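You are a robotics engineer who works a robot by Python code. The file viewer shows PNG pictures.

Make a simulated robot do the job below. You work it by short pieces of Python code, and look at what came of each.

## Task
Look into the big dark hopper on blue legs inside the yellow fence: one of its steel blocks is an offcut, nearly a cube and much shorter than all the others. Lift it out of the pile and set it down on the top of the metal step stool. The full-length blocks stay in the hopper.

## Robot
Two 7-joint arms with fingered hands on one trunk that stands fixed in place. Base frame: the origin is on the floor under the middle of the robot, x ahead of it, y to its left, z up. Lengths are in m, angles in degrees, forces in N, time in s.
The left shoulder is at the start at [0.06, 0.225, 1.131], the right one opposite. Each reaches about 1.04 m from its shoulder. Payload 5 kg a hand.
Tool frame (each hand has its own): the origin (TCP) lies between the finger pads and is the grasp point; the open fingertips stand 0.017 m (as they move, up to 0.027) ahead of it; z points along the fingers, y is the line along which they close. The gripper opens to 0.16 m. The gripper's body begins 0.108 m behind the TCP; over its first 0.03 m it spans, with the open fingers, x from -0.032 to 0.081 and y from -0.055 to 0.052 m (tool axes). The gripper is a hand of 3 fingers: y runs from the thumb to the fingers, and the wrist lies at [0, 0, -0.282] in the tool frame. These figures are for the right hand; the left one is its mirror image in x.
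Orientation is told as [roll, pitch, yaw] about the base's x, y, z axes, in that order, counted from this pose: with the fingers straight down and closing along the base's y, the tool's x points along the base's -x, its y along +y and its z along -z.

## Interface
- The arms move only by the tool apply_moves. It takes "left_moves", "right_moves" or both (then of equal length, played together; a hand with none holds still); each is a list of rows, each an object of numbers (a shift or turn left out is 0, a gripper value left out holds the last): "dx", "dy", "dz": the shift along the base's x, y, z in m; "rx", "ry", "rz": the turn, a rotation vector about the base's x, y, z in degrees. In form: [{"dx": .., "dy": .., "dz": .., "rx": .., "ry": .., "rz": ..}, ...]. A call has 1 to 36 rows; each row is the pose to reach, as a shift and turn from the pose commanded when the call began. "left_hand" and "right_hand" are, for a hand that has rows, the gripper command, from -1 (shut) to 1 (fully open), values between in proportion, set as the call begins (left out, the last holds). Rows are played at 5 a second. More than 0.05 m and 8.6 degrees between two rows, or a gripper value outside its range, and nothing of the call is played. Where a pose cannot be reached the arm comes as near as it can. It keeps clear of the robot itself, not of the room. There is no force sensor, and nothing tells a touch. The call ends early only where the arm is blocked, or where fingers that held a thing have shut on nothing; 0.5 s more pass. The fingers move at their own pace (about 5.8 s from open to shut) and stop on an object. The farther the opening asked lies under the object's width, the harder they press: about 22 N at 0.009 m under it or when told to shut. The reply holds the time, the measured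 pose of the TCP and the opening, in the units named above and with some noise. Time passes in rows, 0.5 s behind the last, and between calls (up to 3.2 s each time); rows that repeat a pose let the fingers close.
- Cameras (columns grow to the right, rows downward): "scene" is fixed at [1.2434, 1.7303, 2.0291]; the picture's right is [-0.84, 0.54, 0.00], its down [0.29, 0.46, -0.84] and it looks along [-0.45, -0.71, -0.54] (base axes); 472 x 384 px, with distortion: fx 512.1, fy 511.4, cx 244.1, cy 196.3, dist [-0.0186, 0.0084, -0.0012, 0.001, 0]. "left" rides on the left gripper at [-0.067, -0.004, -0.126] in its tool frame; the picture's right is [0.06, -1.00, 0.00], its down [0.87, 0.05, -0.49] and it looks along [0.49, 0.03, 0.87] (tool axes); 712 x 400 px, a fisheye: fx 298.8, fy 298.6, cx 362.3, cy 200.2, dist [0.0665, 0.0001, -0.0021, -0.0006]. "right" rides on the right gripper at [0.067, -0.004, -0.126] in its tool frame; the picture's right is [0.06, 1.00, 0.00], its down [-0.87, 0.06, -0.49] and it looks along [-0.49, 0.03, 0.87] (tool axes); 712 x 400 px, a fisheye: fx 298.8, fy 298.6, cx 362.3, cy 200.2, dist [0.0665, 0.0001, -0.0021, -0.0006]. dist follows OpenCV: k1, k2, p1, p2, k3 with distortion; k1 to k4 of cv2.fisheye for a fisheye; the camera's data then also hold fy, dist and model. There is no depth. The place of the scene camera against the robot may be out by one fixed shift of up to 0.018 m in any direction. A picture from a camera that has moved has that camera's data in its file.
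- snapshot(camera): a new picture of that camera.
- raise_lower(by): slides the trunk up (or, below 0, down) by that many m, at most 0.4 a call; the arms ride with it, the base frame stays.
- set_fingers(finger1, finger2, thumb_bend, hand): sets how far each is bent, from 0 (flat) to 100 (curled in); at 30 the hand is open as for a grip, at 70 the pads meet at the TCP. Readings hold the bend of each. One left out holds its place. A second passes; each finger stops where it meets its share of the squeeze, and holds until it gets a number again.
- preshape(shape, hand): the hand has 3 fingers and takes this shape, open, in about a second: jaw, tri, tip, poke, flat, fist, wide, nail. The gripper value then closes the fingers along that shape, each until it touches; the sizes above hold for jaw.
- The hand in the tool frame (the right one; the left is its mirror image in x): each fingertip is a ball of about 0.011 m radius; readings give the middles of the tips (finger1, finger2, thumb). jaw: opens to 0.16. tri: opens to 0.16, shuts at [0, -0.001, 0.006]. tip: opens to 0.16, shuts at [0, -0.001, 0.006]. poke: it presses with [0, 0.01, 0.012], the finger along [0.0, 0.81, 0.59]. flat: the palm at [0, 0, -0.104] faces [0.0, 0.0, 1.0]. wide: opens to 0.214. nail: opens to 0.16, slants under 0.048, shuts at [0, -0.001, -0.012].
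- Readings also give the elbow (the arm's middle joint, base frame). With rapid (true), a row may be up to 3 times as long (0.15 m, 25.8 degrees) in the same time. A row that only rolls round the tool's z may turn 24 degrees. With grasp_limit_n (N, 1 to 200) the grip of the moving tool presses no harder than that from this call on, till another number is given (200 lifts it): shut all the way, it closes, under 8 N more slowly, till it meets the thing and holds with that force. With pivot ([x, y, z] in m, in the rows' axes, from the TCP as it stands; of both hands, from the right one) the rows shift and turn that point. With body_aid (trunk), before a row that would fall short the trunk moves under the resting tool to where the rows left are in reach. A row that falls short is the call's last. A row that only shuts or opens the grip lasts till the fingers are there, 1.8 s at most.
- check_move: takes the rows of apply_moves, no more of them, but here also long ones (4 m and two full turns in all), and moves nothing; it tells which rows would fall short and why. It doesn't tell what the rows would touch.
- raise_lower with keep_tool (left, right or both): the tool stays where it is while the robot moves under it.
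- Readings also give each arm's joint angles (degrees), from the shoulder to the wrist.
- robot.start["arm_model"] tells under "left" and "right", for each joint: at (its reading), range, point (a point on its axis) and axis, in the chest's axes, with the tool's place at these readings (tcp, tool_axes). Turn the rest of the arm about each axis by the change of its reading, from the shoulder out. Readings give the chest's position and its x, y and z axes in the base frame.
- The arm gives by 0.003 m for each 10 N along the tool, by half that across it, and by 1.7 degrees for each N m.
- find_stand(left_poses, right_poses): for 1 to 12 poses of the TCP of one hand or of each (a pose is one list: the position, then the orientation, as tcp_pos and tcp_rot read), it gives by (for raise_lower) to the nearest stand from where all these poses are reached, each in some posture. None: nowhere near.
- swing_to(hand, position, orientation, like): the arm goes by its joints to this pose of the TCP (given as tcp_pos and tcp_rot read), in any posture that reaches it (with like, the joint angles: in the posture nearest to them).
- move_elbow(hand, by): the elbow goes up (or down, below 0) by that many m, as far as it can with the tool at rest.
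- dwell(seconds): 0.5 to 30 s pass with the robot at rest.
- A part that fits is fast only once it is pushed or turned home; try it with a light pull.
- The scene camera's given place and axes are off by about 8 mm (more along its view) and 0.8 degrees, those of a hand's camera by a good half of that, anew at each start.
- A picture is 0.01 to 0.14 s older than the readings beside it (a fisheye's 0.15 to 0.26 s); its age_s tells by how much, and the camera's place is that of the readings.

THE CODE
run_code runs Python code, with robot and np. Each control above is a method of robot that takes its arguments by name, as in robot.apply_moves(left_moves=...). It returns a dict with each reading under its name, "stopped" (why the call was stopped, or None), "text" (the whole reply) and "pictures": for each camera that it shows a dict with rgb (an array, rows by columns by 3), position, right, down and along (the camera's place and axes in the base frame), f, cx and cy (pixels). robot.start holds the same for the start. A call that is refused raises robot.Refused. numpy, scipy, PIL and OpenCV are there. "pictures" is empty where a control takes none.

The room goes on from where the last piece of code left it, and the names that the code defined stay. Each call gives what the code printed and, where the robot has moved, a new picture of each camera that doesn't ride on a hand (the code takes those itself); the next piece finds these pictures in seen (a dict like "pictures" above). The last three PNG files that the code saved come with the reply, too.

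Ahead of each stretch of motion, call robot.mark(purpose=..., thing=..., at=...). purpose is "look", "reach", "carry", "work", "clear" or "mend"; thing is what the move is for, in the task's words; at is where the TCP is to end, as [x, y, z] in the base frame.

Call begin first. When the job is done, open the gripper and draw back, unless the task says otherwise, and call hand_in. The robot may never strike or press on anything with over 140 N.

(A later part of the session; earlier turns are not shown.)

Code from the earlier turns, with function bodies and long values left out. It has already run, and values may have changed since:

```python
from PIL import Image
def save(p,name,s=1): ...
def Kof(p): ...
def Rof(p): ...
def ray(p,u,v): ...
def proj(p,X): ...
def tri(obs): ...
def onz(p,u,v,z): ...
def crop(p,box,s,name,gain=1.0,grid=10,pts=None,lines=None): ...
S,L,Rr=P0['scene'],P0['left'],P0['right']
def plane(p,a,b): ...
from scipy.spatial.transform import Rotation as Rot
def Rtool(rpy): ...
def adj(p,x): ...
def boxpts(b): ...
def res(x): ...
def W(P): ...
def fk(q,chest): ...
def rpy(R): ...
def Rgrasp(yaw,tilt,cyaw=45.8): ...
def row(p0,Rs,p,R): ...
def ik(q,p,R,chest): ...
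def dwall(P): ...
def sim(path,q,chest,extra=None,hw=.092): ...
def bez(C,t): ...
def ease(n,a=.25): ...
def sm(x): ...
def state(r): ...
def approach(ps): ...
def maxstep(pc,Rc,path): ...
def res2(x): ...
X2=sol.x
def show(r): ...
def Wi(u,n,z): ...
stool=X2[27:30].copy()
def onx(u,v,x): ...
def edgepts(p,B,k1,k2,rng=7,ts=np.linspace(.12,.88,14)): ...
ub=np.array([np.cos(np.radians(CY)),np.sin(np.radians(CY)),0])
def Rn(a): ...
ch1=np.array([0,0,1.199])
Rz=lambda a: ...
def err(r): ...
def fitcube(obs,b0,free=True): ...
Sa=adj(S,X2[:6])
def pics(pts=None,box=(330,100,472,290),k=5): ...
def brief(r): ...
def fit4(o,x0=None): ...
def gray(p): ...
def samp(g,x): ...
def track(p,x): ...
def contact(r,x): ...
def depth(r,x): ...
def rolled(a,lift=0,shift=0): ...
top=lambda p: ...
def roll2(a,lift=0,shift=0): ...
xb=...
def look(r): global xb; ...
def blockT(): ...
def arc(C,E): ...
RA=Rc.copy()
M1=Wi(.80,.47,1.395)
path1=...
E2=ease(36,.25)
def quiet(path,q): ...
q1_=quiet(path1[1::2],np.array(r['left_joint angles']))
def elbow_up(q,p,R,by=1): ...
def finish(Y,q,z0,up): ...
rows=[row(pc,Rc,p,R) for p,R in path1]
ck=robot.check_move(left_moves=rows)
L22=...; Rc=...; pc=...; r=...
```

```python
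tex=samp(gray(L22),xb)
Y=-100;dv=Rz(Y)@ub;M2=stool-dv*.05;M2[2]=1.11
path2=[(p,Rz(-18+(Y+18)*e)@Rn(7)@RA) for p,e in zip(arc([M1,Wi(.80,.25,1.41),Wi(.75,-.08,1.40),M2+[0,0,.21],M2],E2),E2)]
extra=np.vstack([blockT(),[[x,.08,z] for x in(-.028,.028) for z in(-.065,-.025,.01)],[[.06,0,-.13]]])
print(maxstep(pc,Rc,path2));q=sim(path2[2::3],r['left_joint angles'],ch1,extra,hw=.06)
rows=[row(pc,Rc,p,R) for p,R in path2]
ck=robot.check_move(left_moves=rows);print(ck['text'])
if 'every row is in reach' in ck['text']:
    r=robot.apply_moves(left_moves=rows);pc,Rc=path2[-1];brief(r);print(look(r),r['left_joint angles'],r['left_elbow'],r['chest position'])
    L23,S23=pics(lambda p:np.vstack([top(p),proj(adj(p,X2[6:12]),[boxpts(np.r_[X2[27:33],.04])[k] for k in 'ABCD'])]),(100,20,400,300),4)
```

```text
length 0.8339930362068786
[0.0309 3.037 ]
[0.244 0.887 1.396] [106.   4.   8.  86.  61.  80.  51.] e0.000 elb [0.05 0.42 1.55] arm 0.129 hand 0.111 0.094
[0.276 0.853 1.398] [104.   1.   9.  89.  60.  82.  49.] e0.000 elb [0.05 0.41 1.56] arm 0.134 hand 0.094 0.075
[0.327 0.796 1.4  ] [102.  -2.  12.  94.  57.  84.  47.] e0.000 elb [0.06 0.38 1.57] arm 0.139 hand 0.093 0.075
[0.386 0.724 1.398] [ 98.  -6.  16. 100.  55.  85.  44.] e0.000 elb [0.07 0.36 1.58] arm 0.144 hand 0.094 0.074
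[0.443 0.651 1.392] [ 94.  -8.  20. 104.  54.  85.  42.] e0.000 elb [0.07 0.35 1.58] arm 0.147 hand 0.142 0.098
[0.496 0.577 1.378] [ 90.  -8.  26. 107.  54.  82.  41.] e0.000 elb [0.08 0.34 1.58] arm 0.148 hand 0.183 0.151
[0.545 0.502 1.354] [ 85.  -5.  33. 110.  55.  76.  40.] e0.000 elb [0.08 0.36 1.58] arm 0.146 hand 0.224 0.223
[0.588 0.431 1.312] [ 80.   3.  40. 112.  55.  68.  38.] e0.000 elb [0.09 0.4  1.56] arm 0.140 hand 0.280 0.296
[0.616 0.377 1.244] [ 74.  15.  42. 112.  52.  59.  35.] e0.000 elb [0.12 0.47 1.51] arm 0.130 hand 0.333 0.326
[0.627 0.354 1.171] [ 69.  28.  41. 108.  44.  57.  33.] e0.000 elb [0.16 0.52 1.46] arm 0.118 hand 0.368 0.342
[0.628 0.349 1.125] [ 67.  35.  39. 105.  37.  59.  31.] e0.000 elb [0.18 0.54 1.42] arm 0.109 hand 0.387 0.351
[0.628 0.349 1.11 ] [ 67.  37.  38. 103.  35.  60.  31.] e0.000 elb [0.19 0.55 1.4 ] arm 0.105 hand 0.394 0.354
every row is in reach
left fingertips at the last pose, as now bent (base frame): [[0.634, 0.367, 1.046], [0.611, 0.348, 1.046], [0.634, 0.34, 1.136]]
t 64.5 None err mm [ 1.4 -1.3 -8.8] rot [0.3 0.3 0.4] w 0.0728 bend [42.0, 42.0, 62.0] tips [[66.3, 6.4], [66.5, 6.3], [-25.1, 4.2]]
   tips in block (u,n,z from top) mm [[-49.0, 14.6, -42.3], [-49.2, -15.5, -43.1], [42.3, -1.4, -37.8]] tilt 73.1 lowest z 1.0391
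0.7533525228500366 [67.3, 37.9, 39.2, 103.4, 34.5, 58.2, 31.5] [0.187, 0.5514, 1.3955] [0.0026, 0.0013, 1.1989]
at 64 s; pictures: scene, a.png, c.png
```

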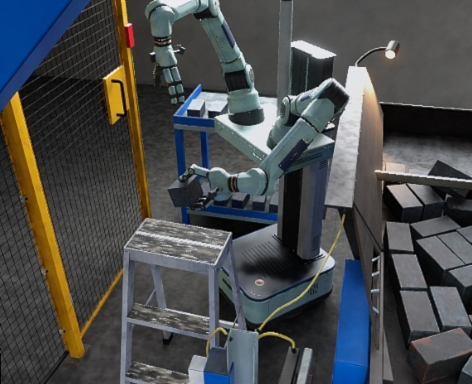

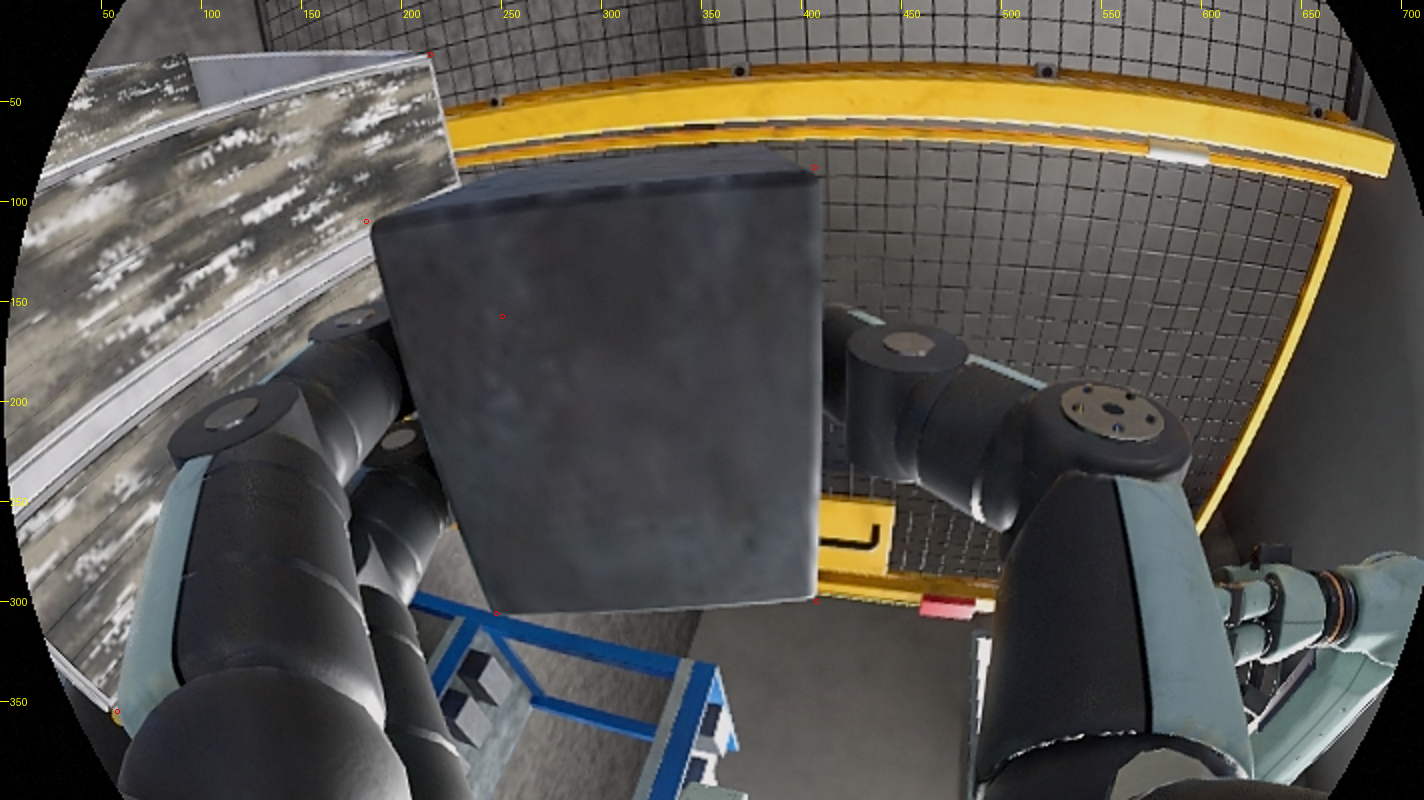

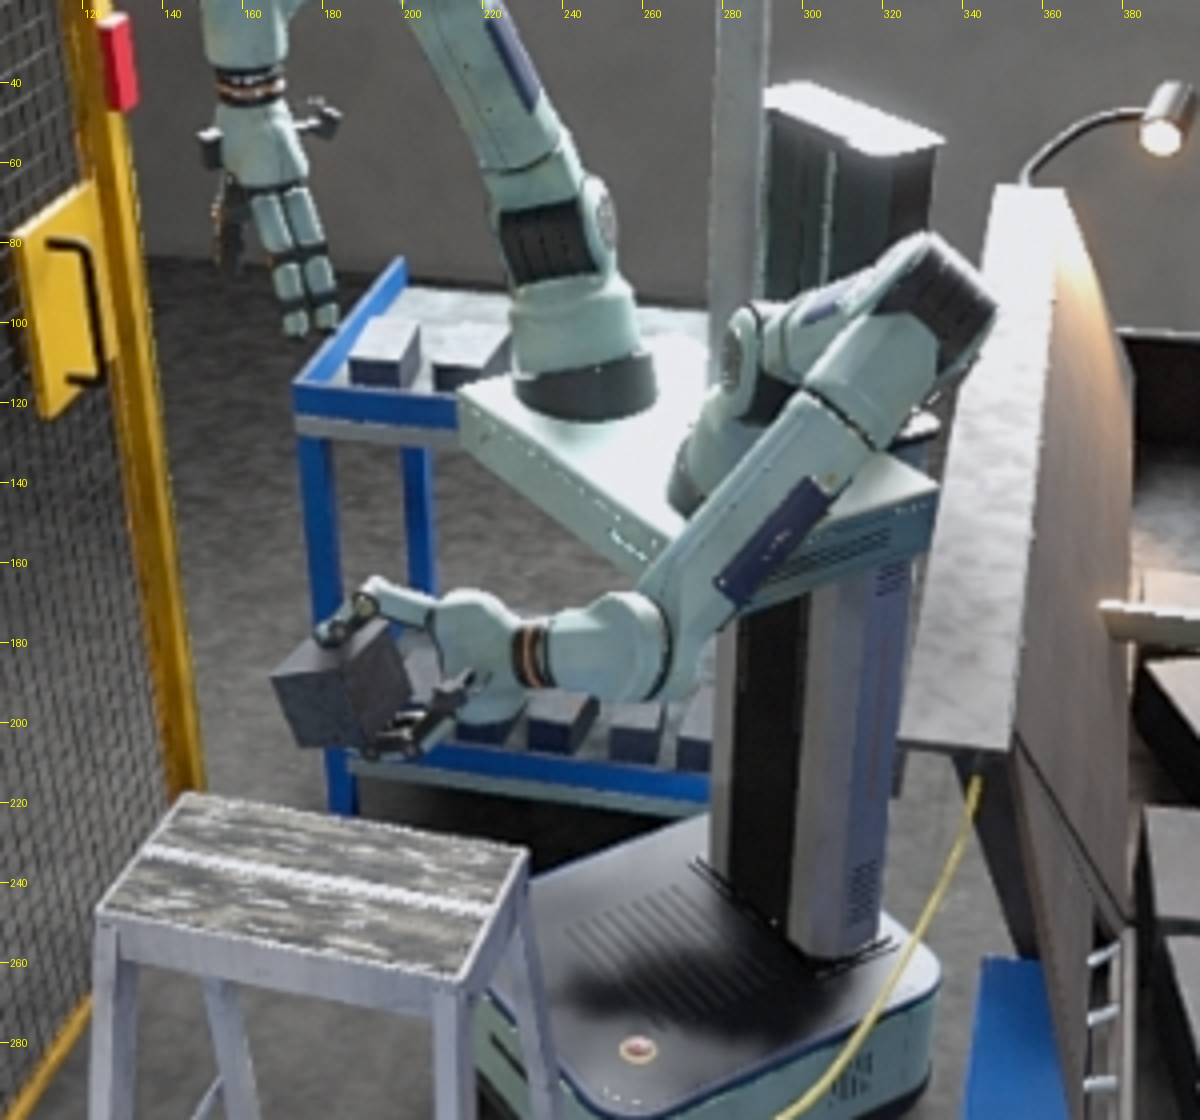

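```python
tex=samp(gray(L23),xb)
tipT=np.array(r['left_fingertips'])[:2].mean(0);qc=np.array(r['left_joint angles'])
tip0=pc+Rc@tipT;print(W(tip0),W(stool))
def down(Y2,fw,a_end=-5,n=15):
    dv=Rz(Y2)@ub;tip1=stool+Wi(0,-fw,0)-dv*.0635;tip1[2]=stool[2]+.011+.009+.010
    o=[]
    for e in ease(n,.4):
        R=Rz(Y+(Y2-Y)*e)@Rn(7+(a_end-7)*e)@RA;o.append((tip0+(tip1-tip0)*e-R@tipT,R))
    return o,tip1
for Y2,fw in[(-100,0),(-100,.04),(-110,.04),(-120,.03),(-120,0)]:
    print(Y2,fw);pth,tip1=down(Y2,fw);q=quiet(pth,qc)
    quiet([(tip1-[0,0,.015]-(Rz(Y2)@Rn(-a)@RA)@tipT,Rz(Y2)@Rn(-a)@RA) for a in(10,15,25,35,45,55,64)],q)
print('with elbow');pth,tip1=down(-100,0);q=quiet(pth,elbow_up(qc,pc,Rc,.035));quiet([(tip1-[0,0,.015]-(Rz(-100)@Rn(-a)@RA)@tipT,Rz(-100)@Rn(-a)@RA) for a in(10,15,25,35,45,55,64)],q)
L23a=adj(L23,X2[6:12]);Ra=adj(Rr,X2[12:18])
crop(L23,(170,5,250,105),8,'a.png',1.2)
print(tri([(Sa,123,247.5),(Ra,444,243),(L23a,215,26)]))
```

```text
[ 0.694  -0.1869  1.0442] [ 0.6818 -0.2468  0.8479]
-100 0
arm min 0.084 |q6| min 43 dq max 2 q1 max 67 q4 max 103 e 0.000 [ 61.  50.  31. 100.  32.  43.  31.] [0.24 0.56 1.32]
arm min 0.103 |q6| min 29 dq max 15 q1 max 57 q4 max 102 e 0.000 [-11.  54. -31.  91.   4.  40.  95.] [0.4  0.26 1.41]
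-100 0.04
arm min 0.099 |q6| min 40 dq max 2 q1 max 67 q4 max 103 e 0.000 [56. 52. 31. 99. 35. 40. 33.] [0.26 0.55 1.32]
arm min 0.117 |q6| min 29 dq max 15 q1 max 52 q4 max 99 e 0.000 [-13.  57. -33.  85.   4.  44.  96.] [0.41 0.23 1.4 ]
-110 0.04
arm min 0.103 |q6| min 55 dq max 2 q1 max 67 q4 max 103 e 0.000 [52. 54. 27. 87. 19. 55. 37.] [0.29 0.54 1.3 ]
arm min 0.130 |q6| min 38 dq max 12 q1 max 49 q4 max 91 e 0.000 [ -8.  55. -24.  84.  -7.  44.  94.] [0.41 0.26 1.4 ]
-120 0.03
arm min 0.103 |q6| min 59 dq max 3 q1 max 67 q4 max 103 e 0.000 [49. 59. 26. 75.  4. 72. 36.] [0.31 0.53 1.28]
arm min 0.138 |q6| min 43 dq max 11 q1 max 46 q4 max 86 e 0.000 [ -2.  53. -16.  85. -17.  44.  90.] [0.4 0.3 1.4]
-120 0
arm min 0.101 |q6| min 59 dq max 4 q1 max 67 q4 max 103 e 0.000 [52. 57. 26. 77.  3. 73. 34.] [0.29 0.54 1.28]
arm min 0.121 |q6| min 41 dq max 11 q1 max 49 q4 max 90 e 0.000 [  0.  50. -15.  90. -18.  41.  89.] [0.39 0.31 1.41]
with elbow
  elbow up [ 52.  33.  18. 103.  42.  70.  21.] [0.22 0.51 1.43] by 0.036
arm min 0.132 |q6| min 54 dq max 2 q1 max 52 q4 max 103 e 0.000 [ 48.  46.  13. 100.  45.  54.  18.] [0.28 0.53 1.36]
arm min 0.142 |q6| min 33 dq max 14 q1 max 45 q4 max 102 e 0.000 [-15.  56. -40.  91.  15.  42.  85.] [0.41 0.23 1.41]
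(array([0.8501, 0.243 , 0.8485]), [0.0013763820607410472, 0.0009541280644485541, 0.000865947344014871])
at 64 s; pictures: a.png
```

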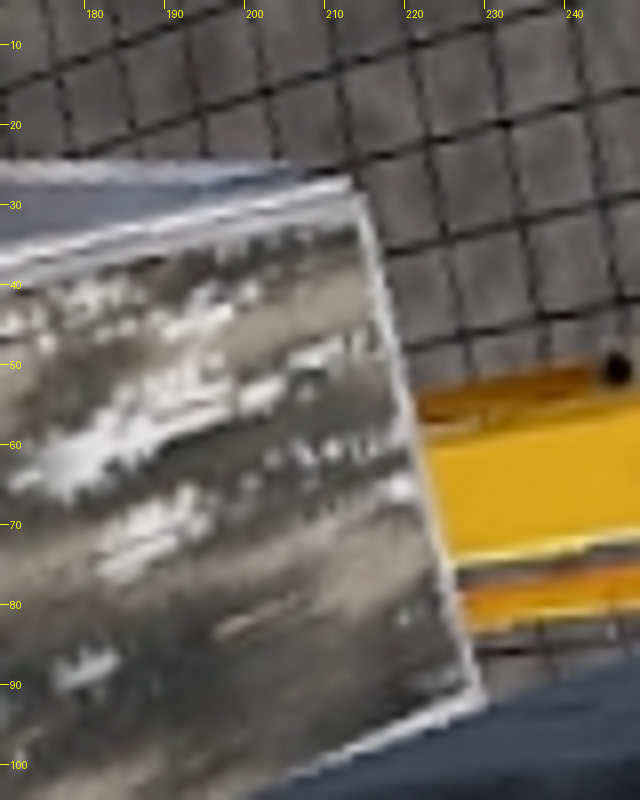

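```python
Y2=-105;dv=Rz(Y2)@ub;ZS=.848
target=stool+Wi(0,-.022,0)
tipw=target-dv*.068;tipw[2]=ZS+.011
def pose_tip(a,ty,sag,tw): 
    R=Rz(Y2)@Rn(a)@RA;return tw+[0,0,sag]-R@np.array([0,ty,.0065]),R
path=[]
tip1=tipw+[0,0,.009+.004]
Es=ease(17,.4)[:-2];Es=Es/Es[-1]
for e in Es:
    R=Rz(Y+(Y2-Y)*e)@Rn(7-7*e)@RA;path.append((tip0+(tip1-tip0)*e-R@tipT,R))
path+=[pose_tip(-6*t*t,np.interp(t,[0,.15,1],[.0664,.0664,.056]),np.interp(t,[0,.15,1],[.013,.009,.004]),tipw) for t in np.array([.2,.4,.6,.78,.92,1])]
print(np.round([p[2] for p,R in path],4));quiet(path,qc)
robot.mark(purpose='carry',thing='offcut steel block',at=[float(target[0]),float(target[1]),ZS+.04])
rows=[row(pc,Rc,p,R) for p,R in path]
ck=robot.check_move(left_moves=rows);print(ck['text'])
if 'every row is in reach' in ck['text']:
    r=robot.apply_moves(left_moves=rows);pc,Rc=path[-1];brief(r);print(look(r),r['left_joint angles'],r['left_elbow'],r['chest position'])
    pm,Rm=state(r);print(pm+np.array(r['left_fingertips'])@Rm.T)
    L24,S24=pics(top,(100,80,370,300),5)
```

```text
[1.1087 1.1048 1.0984 1.0894 1.0778 1.0636 1.0468 1.0293 1.0117 0.9941
 0.9773 0.9631 0.9515 0.9424 0.9359 0.9311 0.9274 0.9236 0.92   0.9172
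 0.9155]
arm min 0.070 |q6| min 49 dq max 2 q1 max 67 q4 max 103 e 0.000 [56. 54. 27. 93. 25. 49. 34.] [0.27 0.56 1.3 ]
every row is in reach
left fingertips at the last pose, as now bent (base frame): [[0.649, 0.363, 0.855], [0.624, 0.347, 0.854], [0.656, 0.32, 0.936]]
t 69.0 None err mm [-0.  -1.4 -1.4] rot [-0.6  0.1 -0.2] w 0.0712 bend [46.0, 46.0, 60.0] tips [[59.4, 6.5], [59.0, 8.3], [-31.4, 4.4]]
   tips in block (u,n,z from top) mm [[-48.9, 13.3, -41.4], [-48.3, -16.9, -43.9], [41.8, -1.5, -36.1]] tilt 60.3 lowest z 0.8543
0.9480292797088623 [55.7, 54.4, 27.3, 92.3, 24.8, 49.3, 32.9] [0.2727, 0.5558, 1.2987] [-0.0006, -0.0, 1.1997]
[[0.6516 0.3586 0.8586]
 [0.6267 0.3415 0.8576]
 [0.6584 0.316  0.9399]]
at 69 s; pictures: scene, a.png, c.png
```

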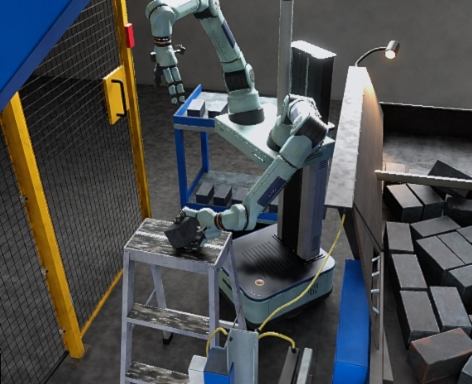

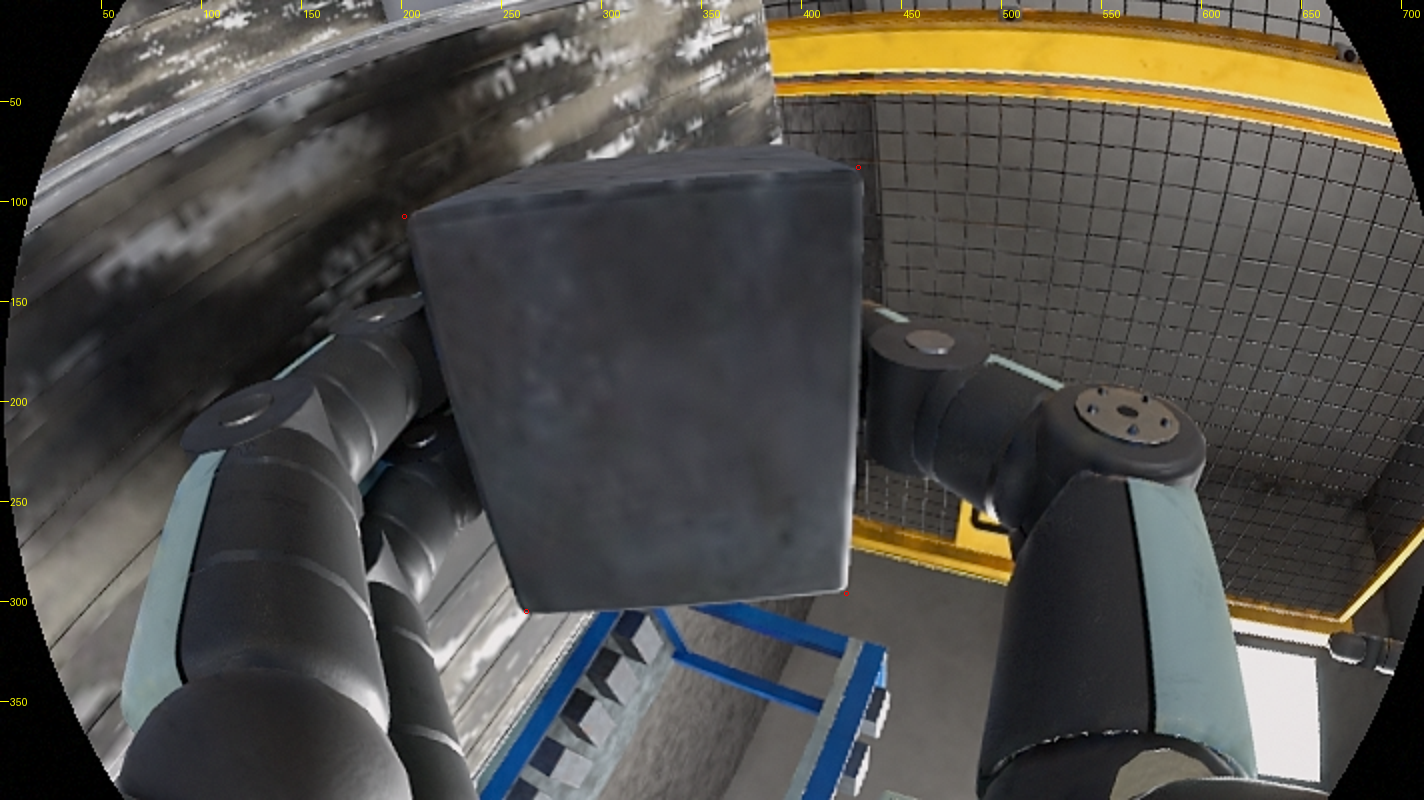

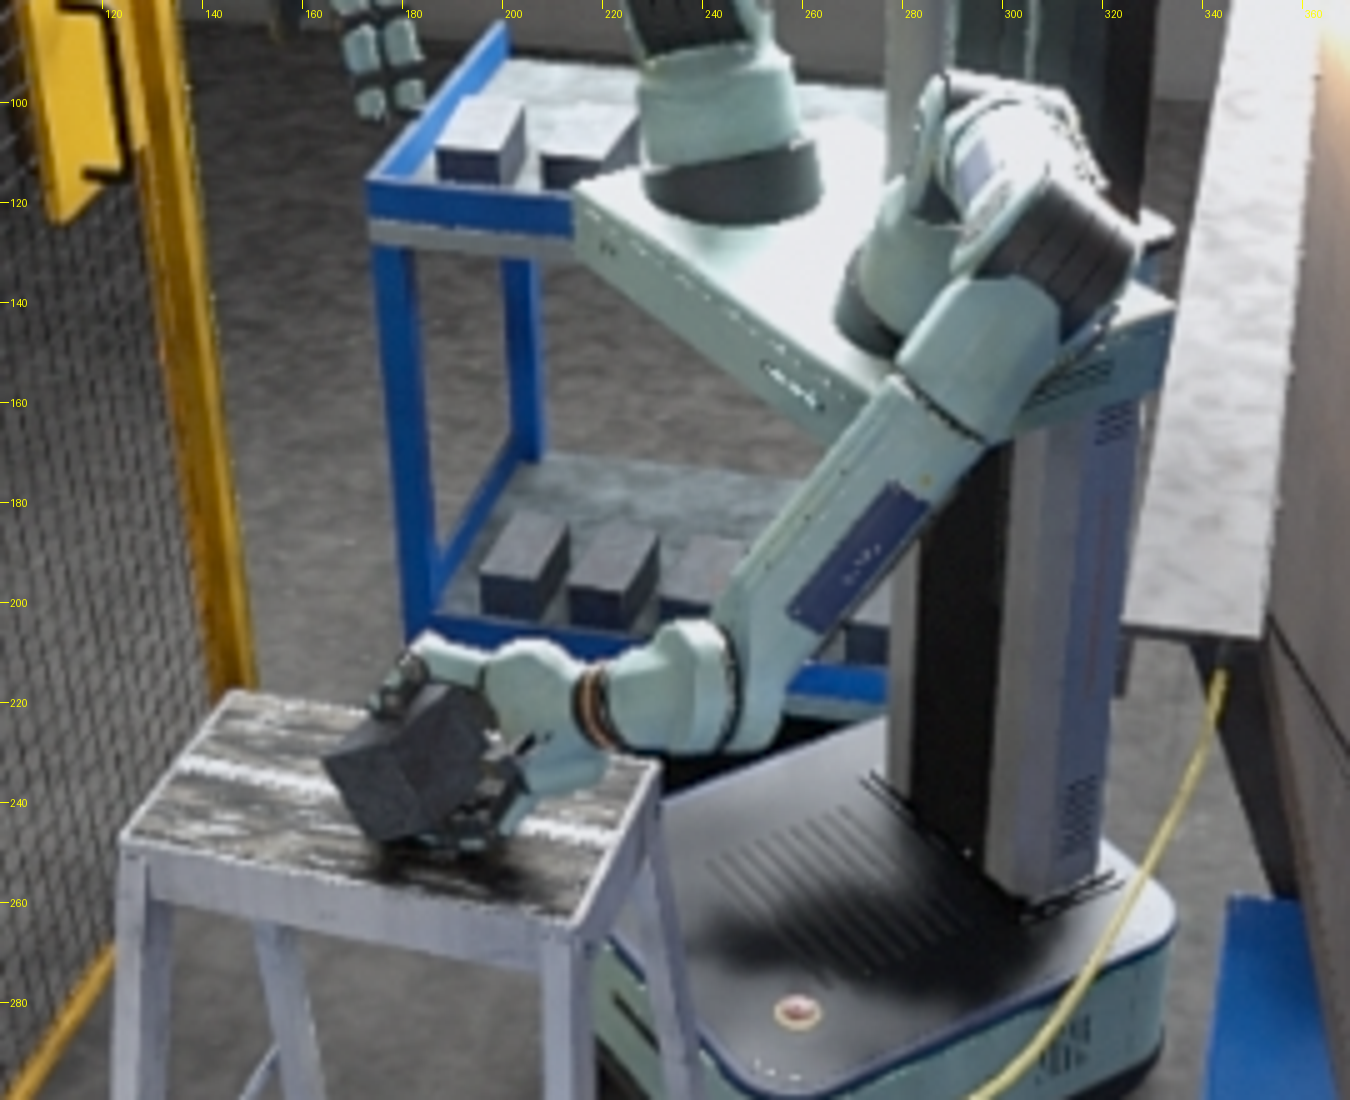

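```python
tex=samp(gray(L24),xb)
ax=np.cross([0,0,1],dv)
Rf=lambda a:Rot.from_rotvec(ax*np.radians(a)).as_matrix()
pm,Rm=state(r);tw=(pm+np.array(r['left_fingertips'])@Rm.T)[:2].mean(0)
Rb=Rot.from_rotvec(xb[3:]).as_matrix();edge=pm+Rm@(xb[:3]+Rb@np.array([-.036,0,-.0705]))
off=pc-pm
def about_tip(P,a): return tw+dv*.011*np.radians(a)+Rf(a)@(P-tw)
a1=next(a for a in np.arange(0,30,.25) if about_tip(edge,a)[2]<=.8475);e1=about_tip(edge,a1);print(a1,e1)
def unroll(a):
    p=about_tip(pm,min(a,a1))
    if a>a1:p=e1+Rf(a-a1)@(p-e1)
    return p+off+[0,0,np.interp(a,[0,a1,35,55,60],[0,0,.003,.0065,.004])]-dv*np.interp(a,[a1,48,60],[0,.004,.003]),Rf(a)@Rc
path=[unroll(60*t) for t in ease(20,.3)]
q=quiet(path,np.array(r['left_joint angles']));print(path[-1][0],rpy(path[-1][1]))
rows=[row(pc,Rc,p,R) for p,R in path]
ck=robot.check_move(left_moves=rows);print(ck['text'])
if 'every row is in reach' in ck['text']:
    r=robot.apply_moves(left_moves=rows);pc,Rc=path[-1];brief(r);print(look(r),r['left_joint angles'],r['left_elbow'],r['chest position'])
    L25,S25=pics(top,(100,40,370,300),4)
```

```text
15.25 [0.6564 0.3236 0.8474]
arm min 0.094 |q6| min 34 dq max 6 q1 max 55 q4 max 96 e 0.000 [-12.  54. -29.  86.  -4.  45.  96.] [0.4  0.25 1.41]
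[0.6751 0.2864 0.8906] [-2.0012 -1.9988 29.5698]
every row is in reach
left fingertips at the last pose, as now bent (base frame): [[0.659, 0.345, 0.883], [0.633, 0.33, 0.881], [0.691, 0.258, 0.887]]
t 73.3 None err mm [0.2 1.3 0.8] rot [-1.   0.6  0.2] w 0.0707 bend [48.0, 48.0, 58.0] tips [[53.6, 8.0], [54.7, 7.8], [-37.3, 4.9]]
   tips in block (u,n,z from top) mm [[-48.6, 12.8, -41.8], [-49.5, -17.2, -41.7], [42.3, -2.0, -36.5]] tilt 2.3 lowest z 0.8506
0.7568131685256958 [-10.5, 53.6, -28.1, 86.4, -4.4, 44.8, 95.9] [0.3991, 0.2551, 1.415] [-0.0001, -0.0002, 1.1994]
at 73 s; pictures: scene, a.png, c.png
```

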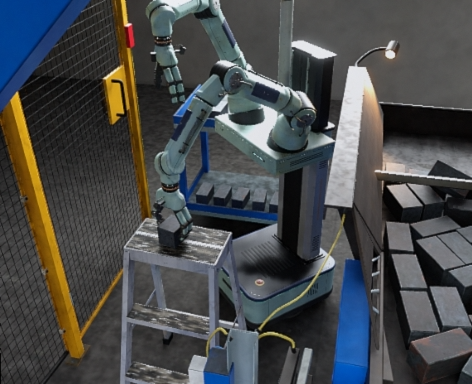

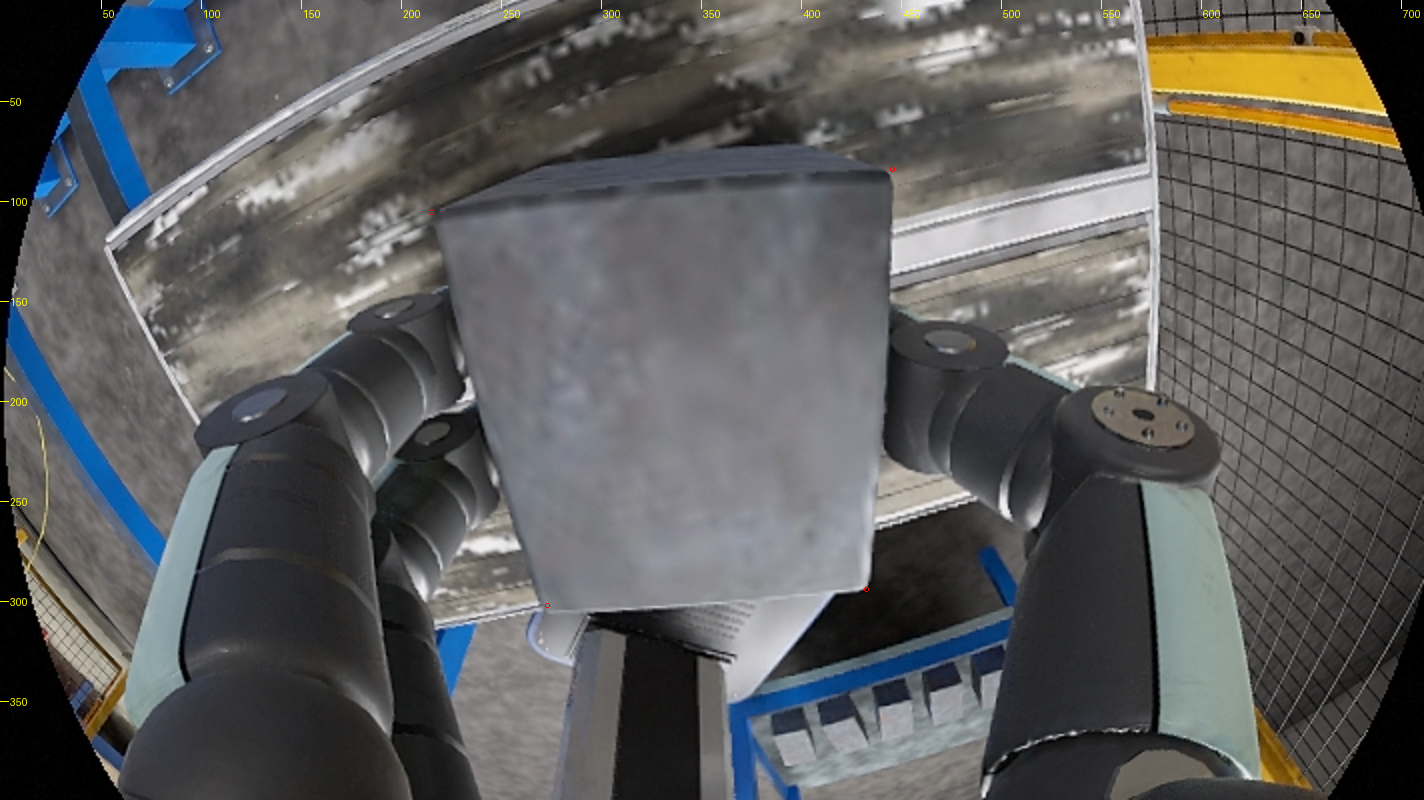

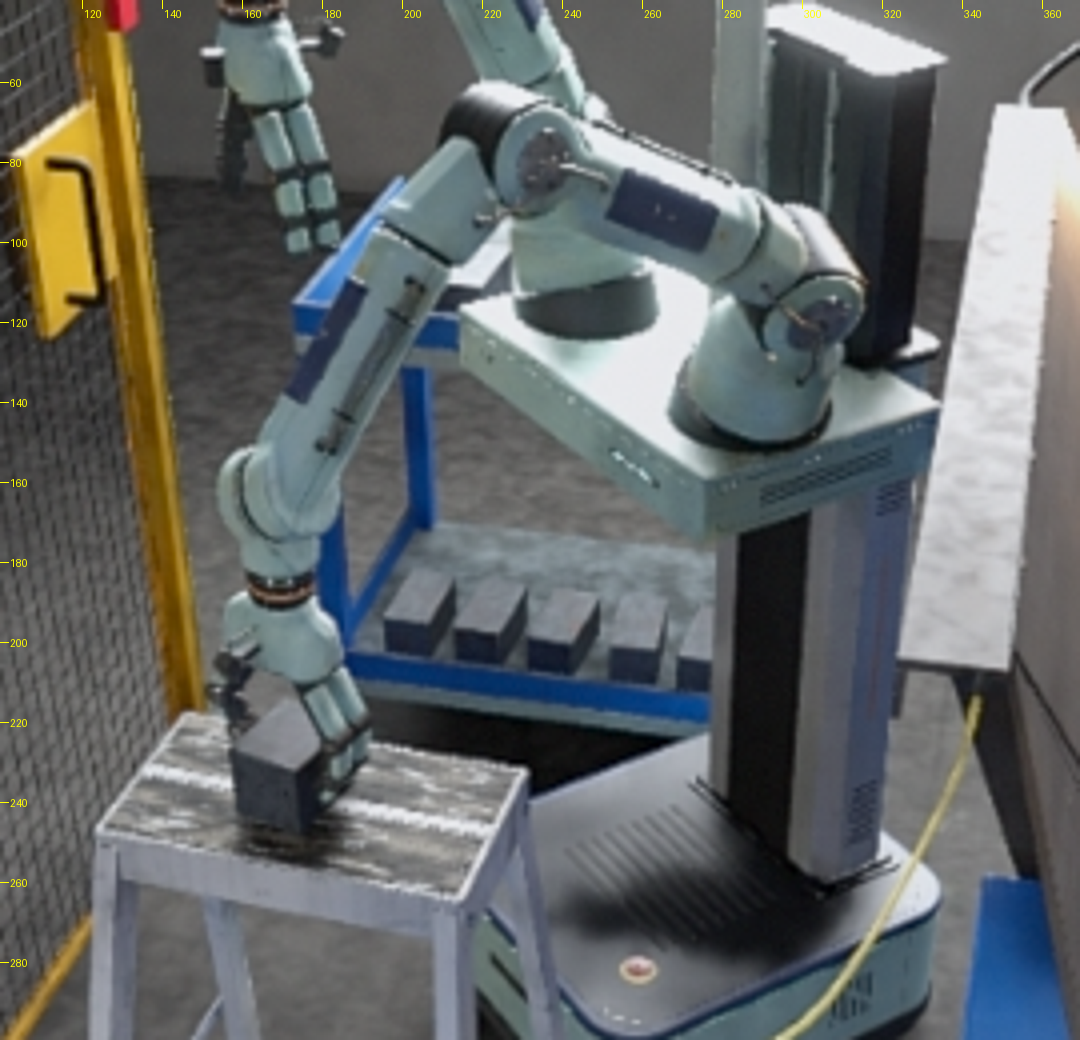

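```python
end=pc+[-.005,.012,.15]
robot.mark(purpose='clear',thing='offcut steel block',at=[float(v) for v in end])
r=robot.apply_moves(left_moves=[{}],left_hand=1);brief(r)
if r['left_width']>.095:
    path=[(pc+(end-pc)*t,Rc) for t in ease(9,.35)]
    r=robot.apply_moves(left_moves=[row(pc,Rc,p,R) for p,R in path]);pc,Rc=path[-1];brief(r)
L26,S26=pics(None,(100,100,300,300),5)
both=np.hstack([S['rgb'][120:,340:],S26['rgb'][120:,340:]])
Image.fromarray(both).resize((both.shape[1]*4,both.shape[0]*4),Image.BICUBIC).save('b.png')
```

```text
t 75.6 None err mm [ 0.4 -0.1  2.1] rot [-0.1  0.1  0.1] w 0.1599 bend [30.0, 30.0, 30.0] tips [[91.3, 6.7], [90.9, 6.5], [-91.9, 4.2]]
t 78.4 None err mm [-1.3 -0.8  1.9] rot [-0.1  0.1  0.1] w 0.1597 bend [30.0, 30.0, 30.0] tips [[91.3, 6.7], [90.9, 6.5], [-91.9, 4.2]]
at 78 s; pictures: scene, a.png, c.png, b.png
```

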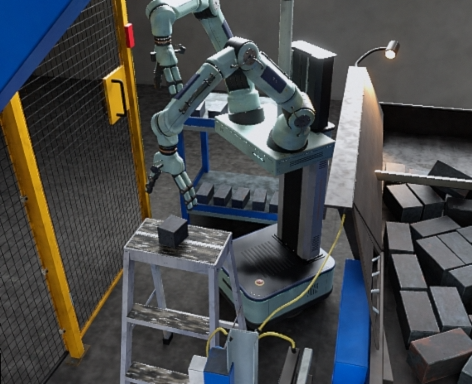

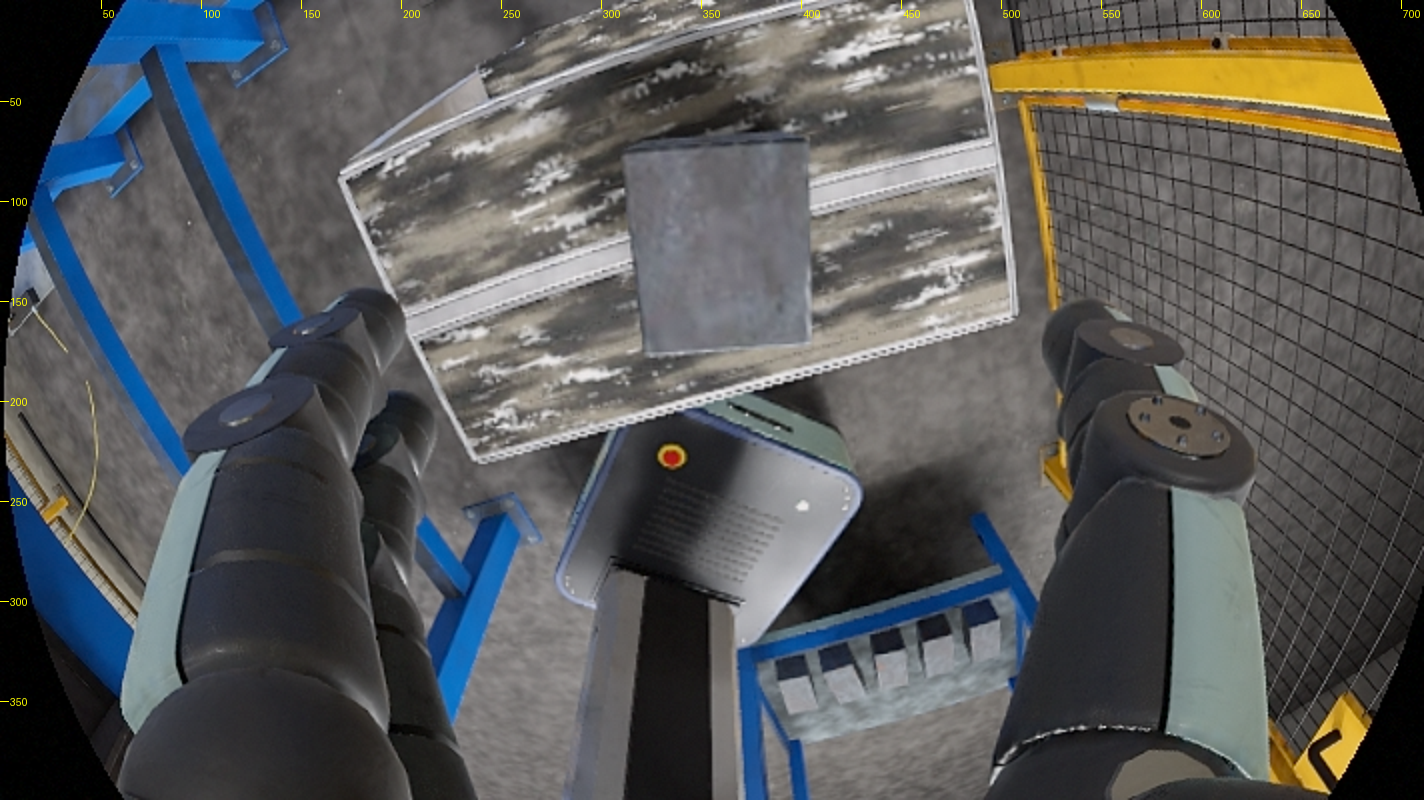

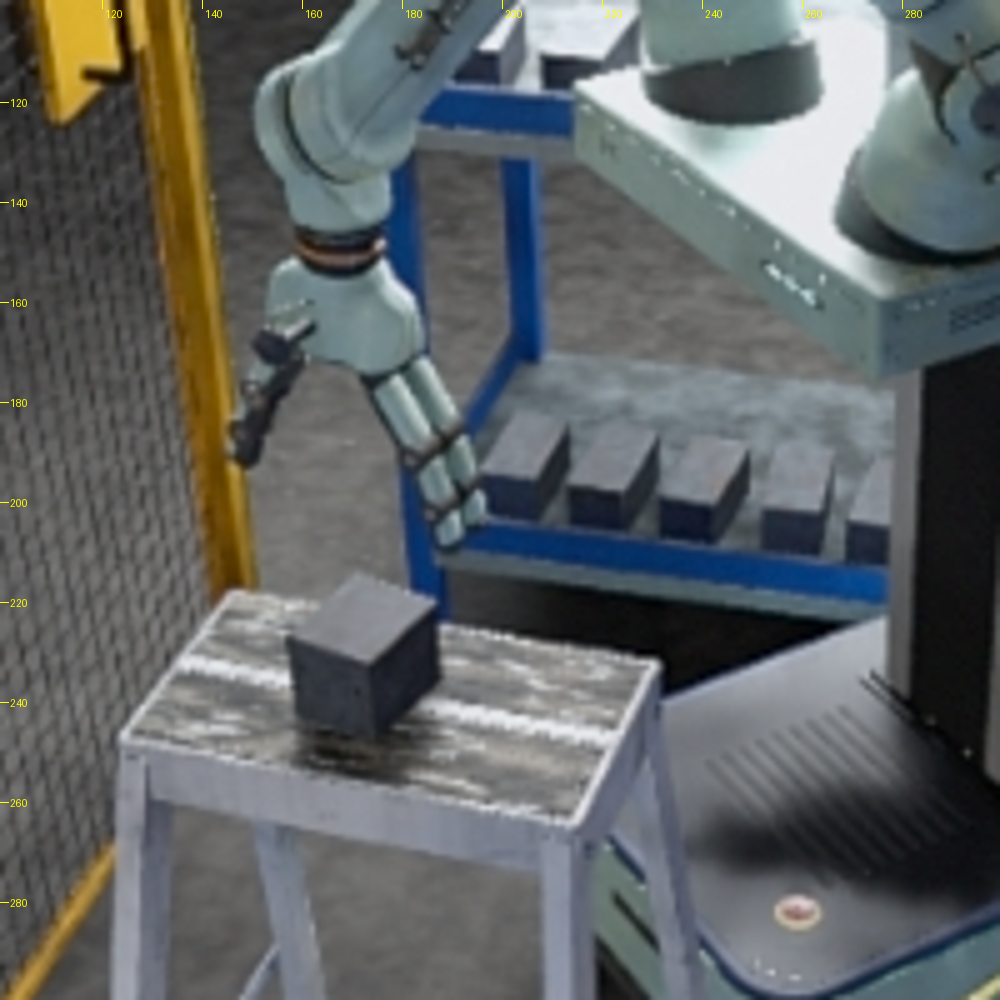

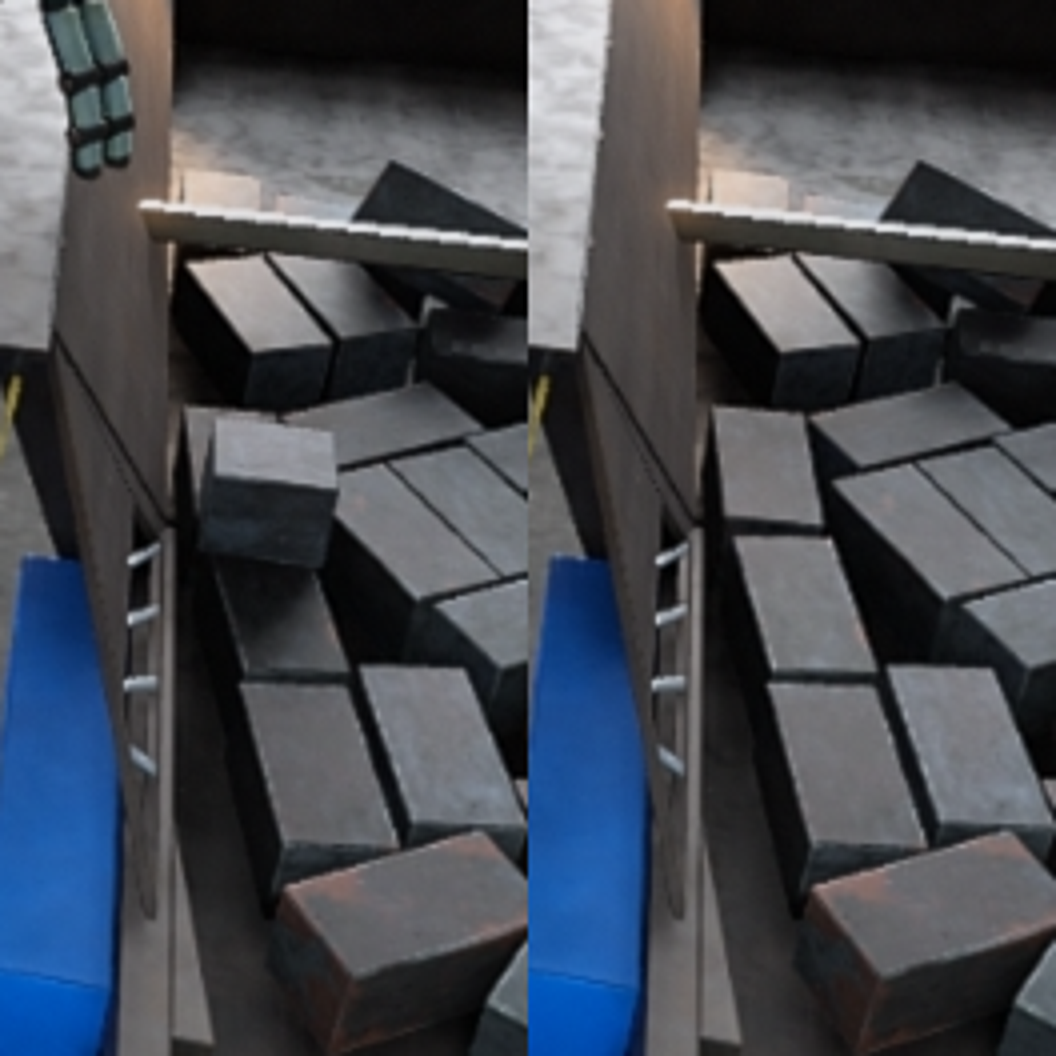

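Request:
hand_in()

```text
Handed in.
```

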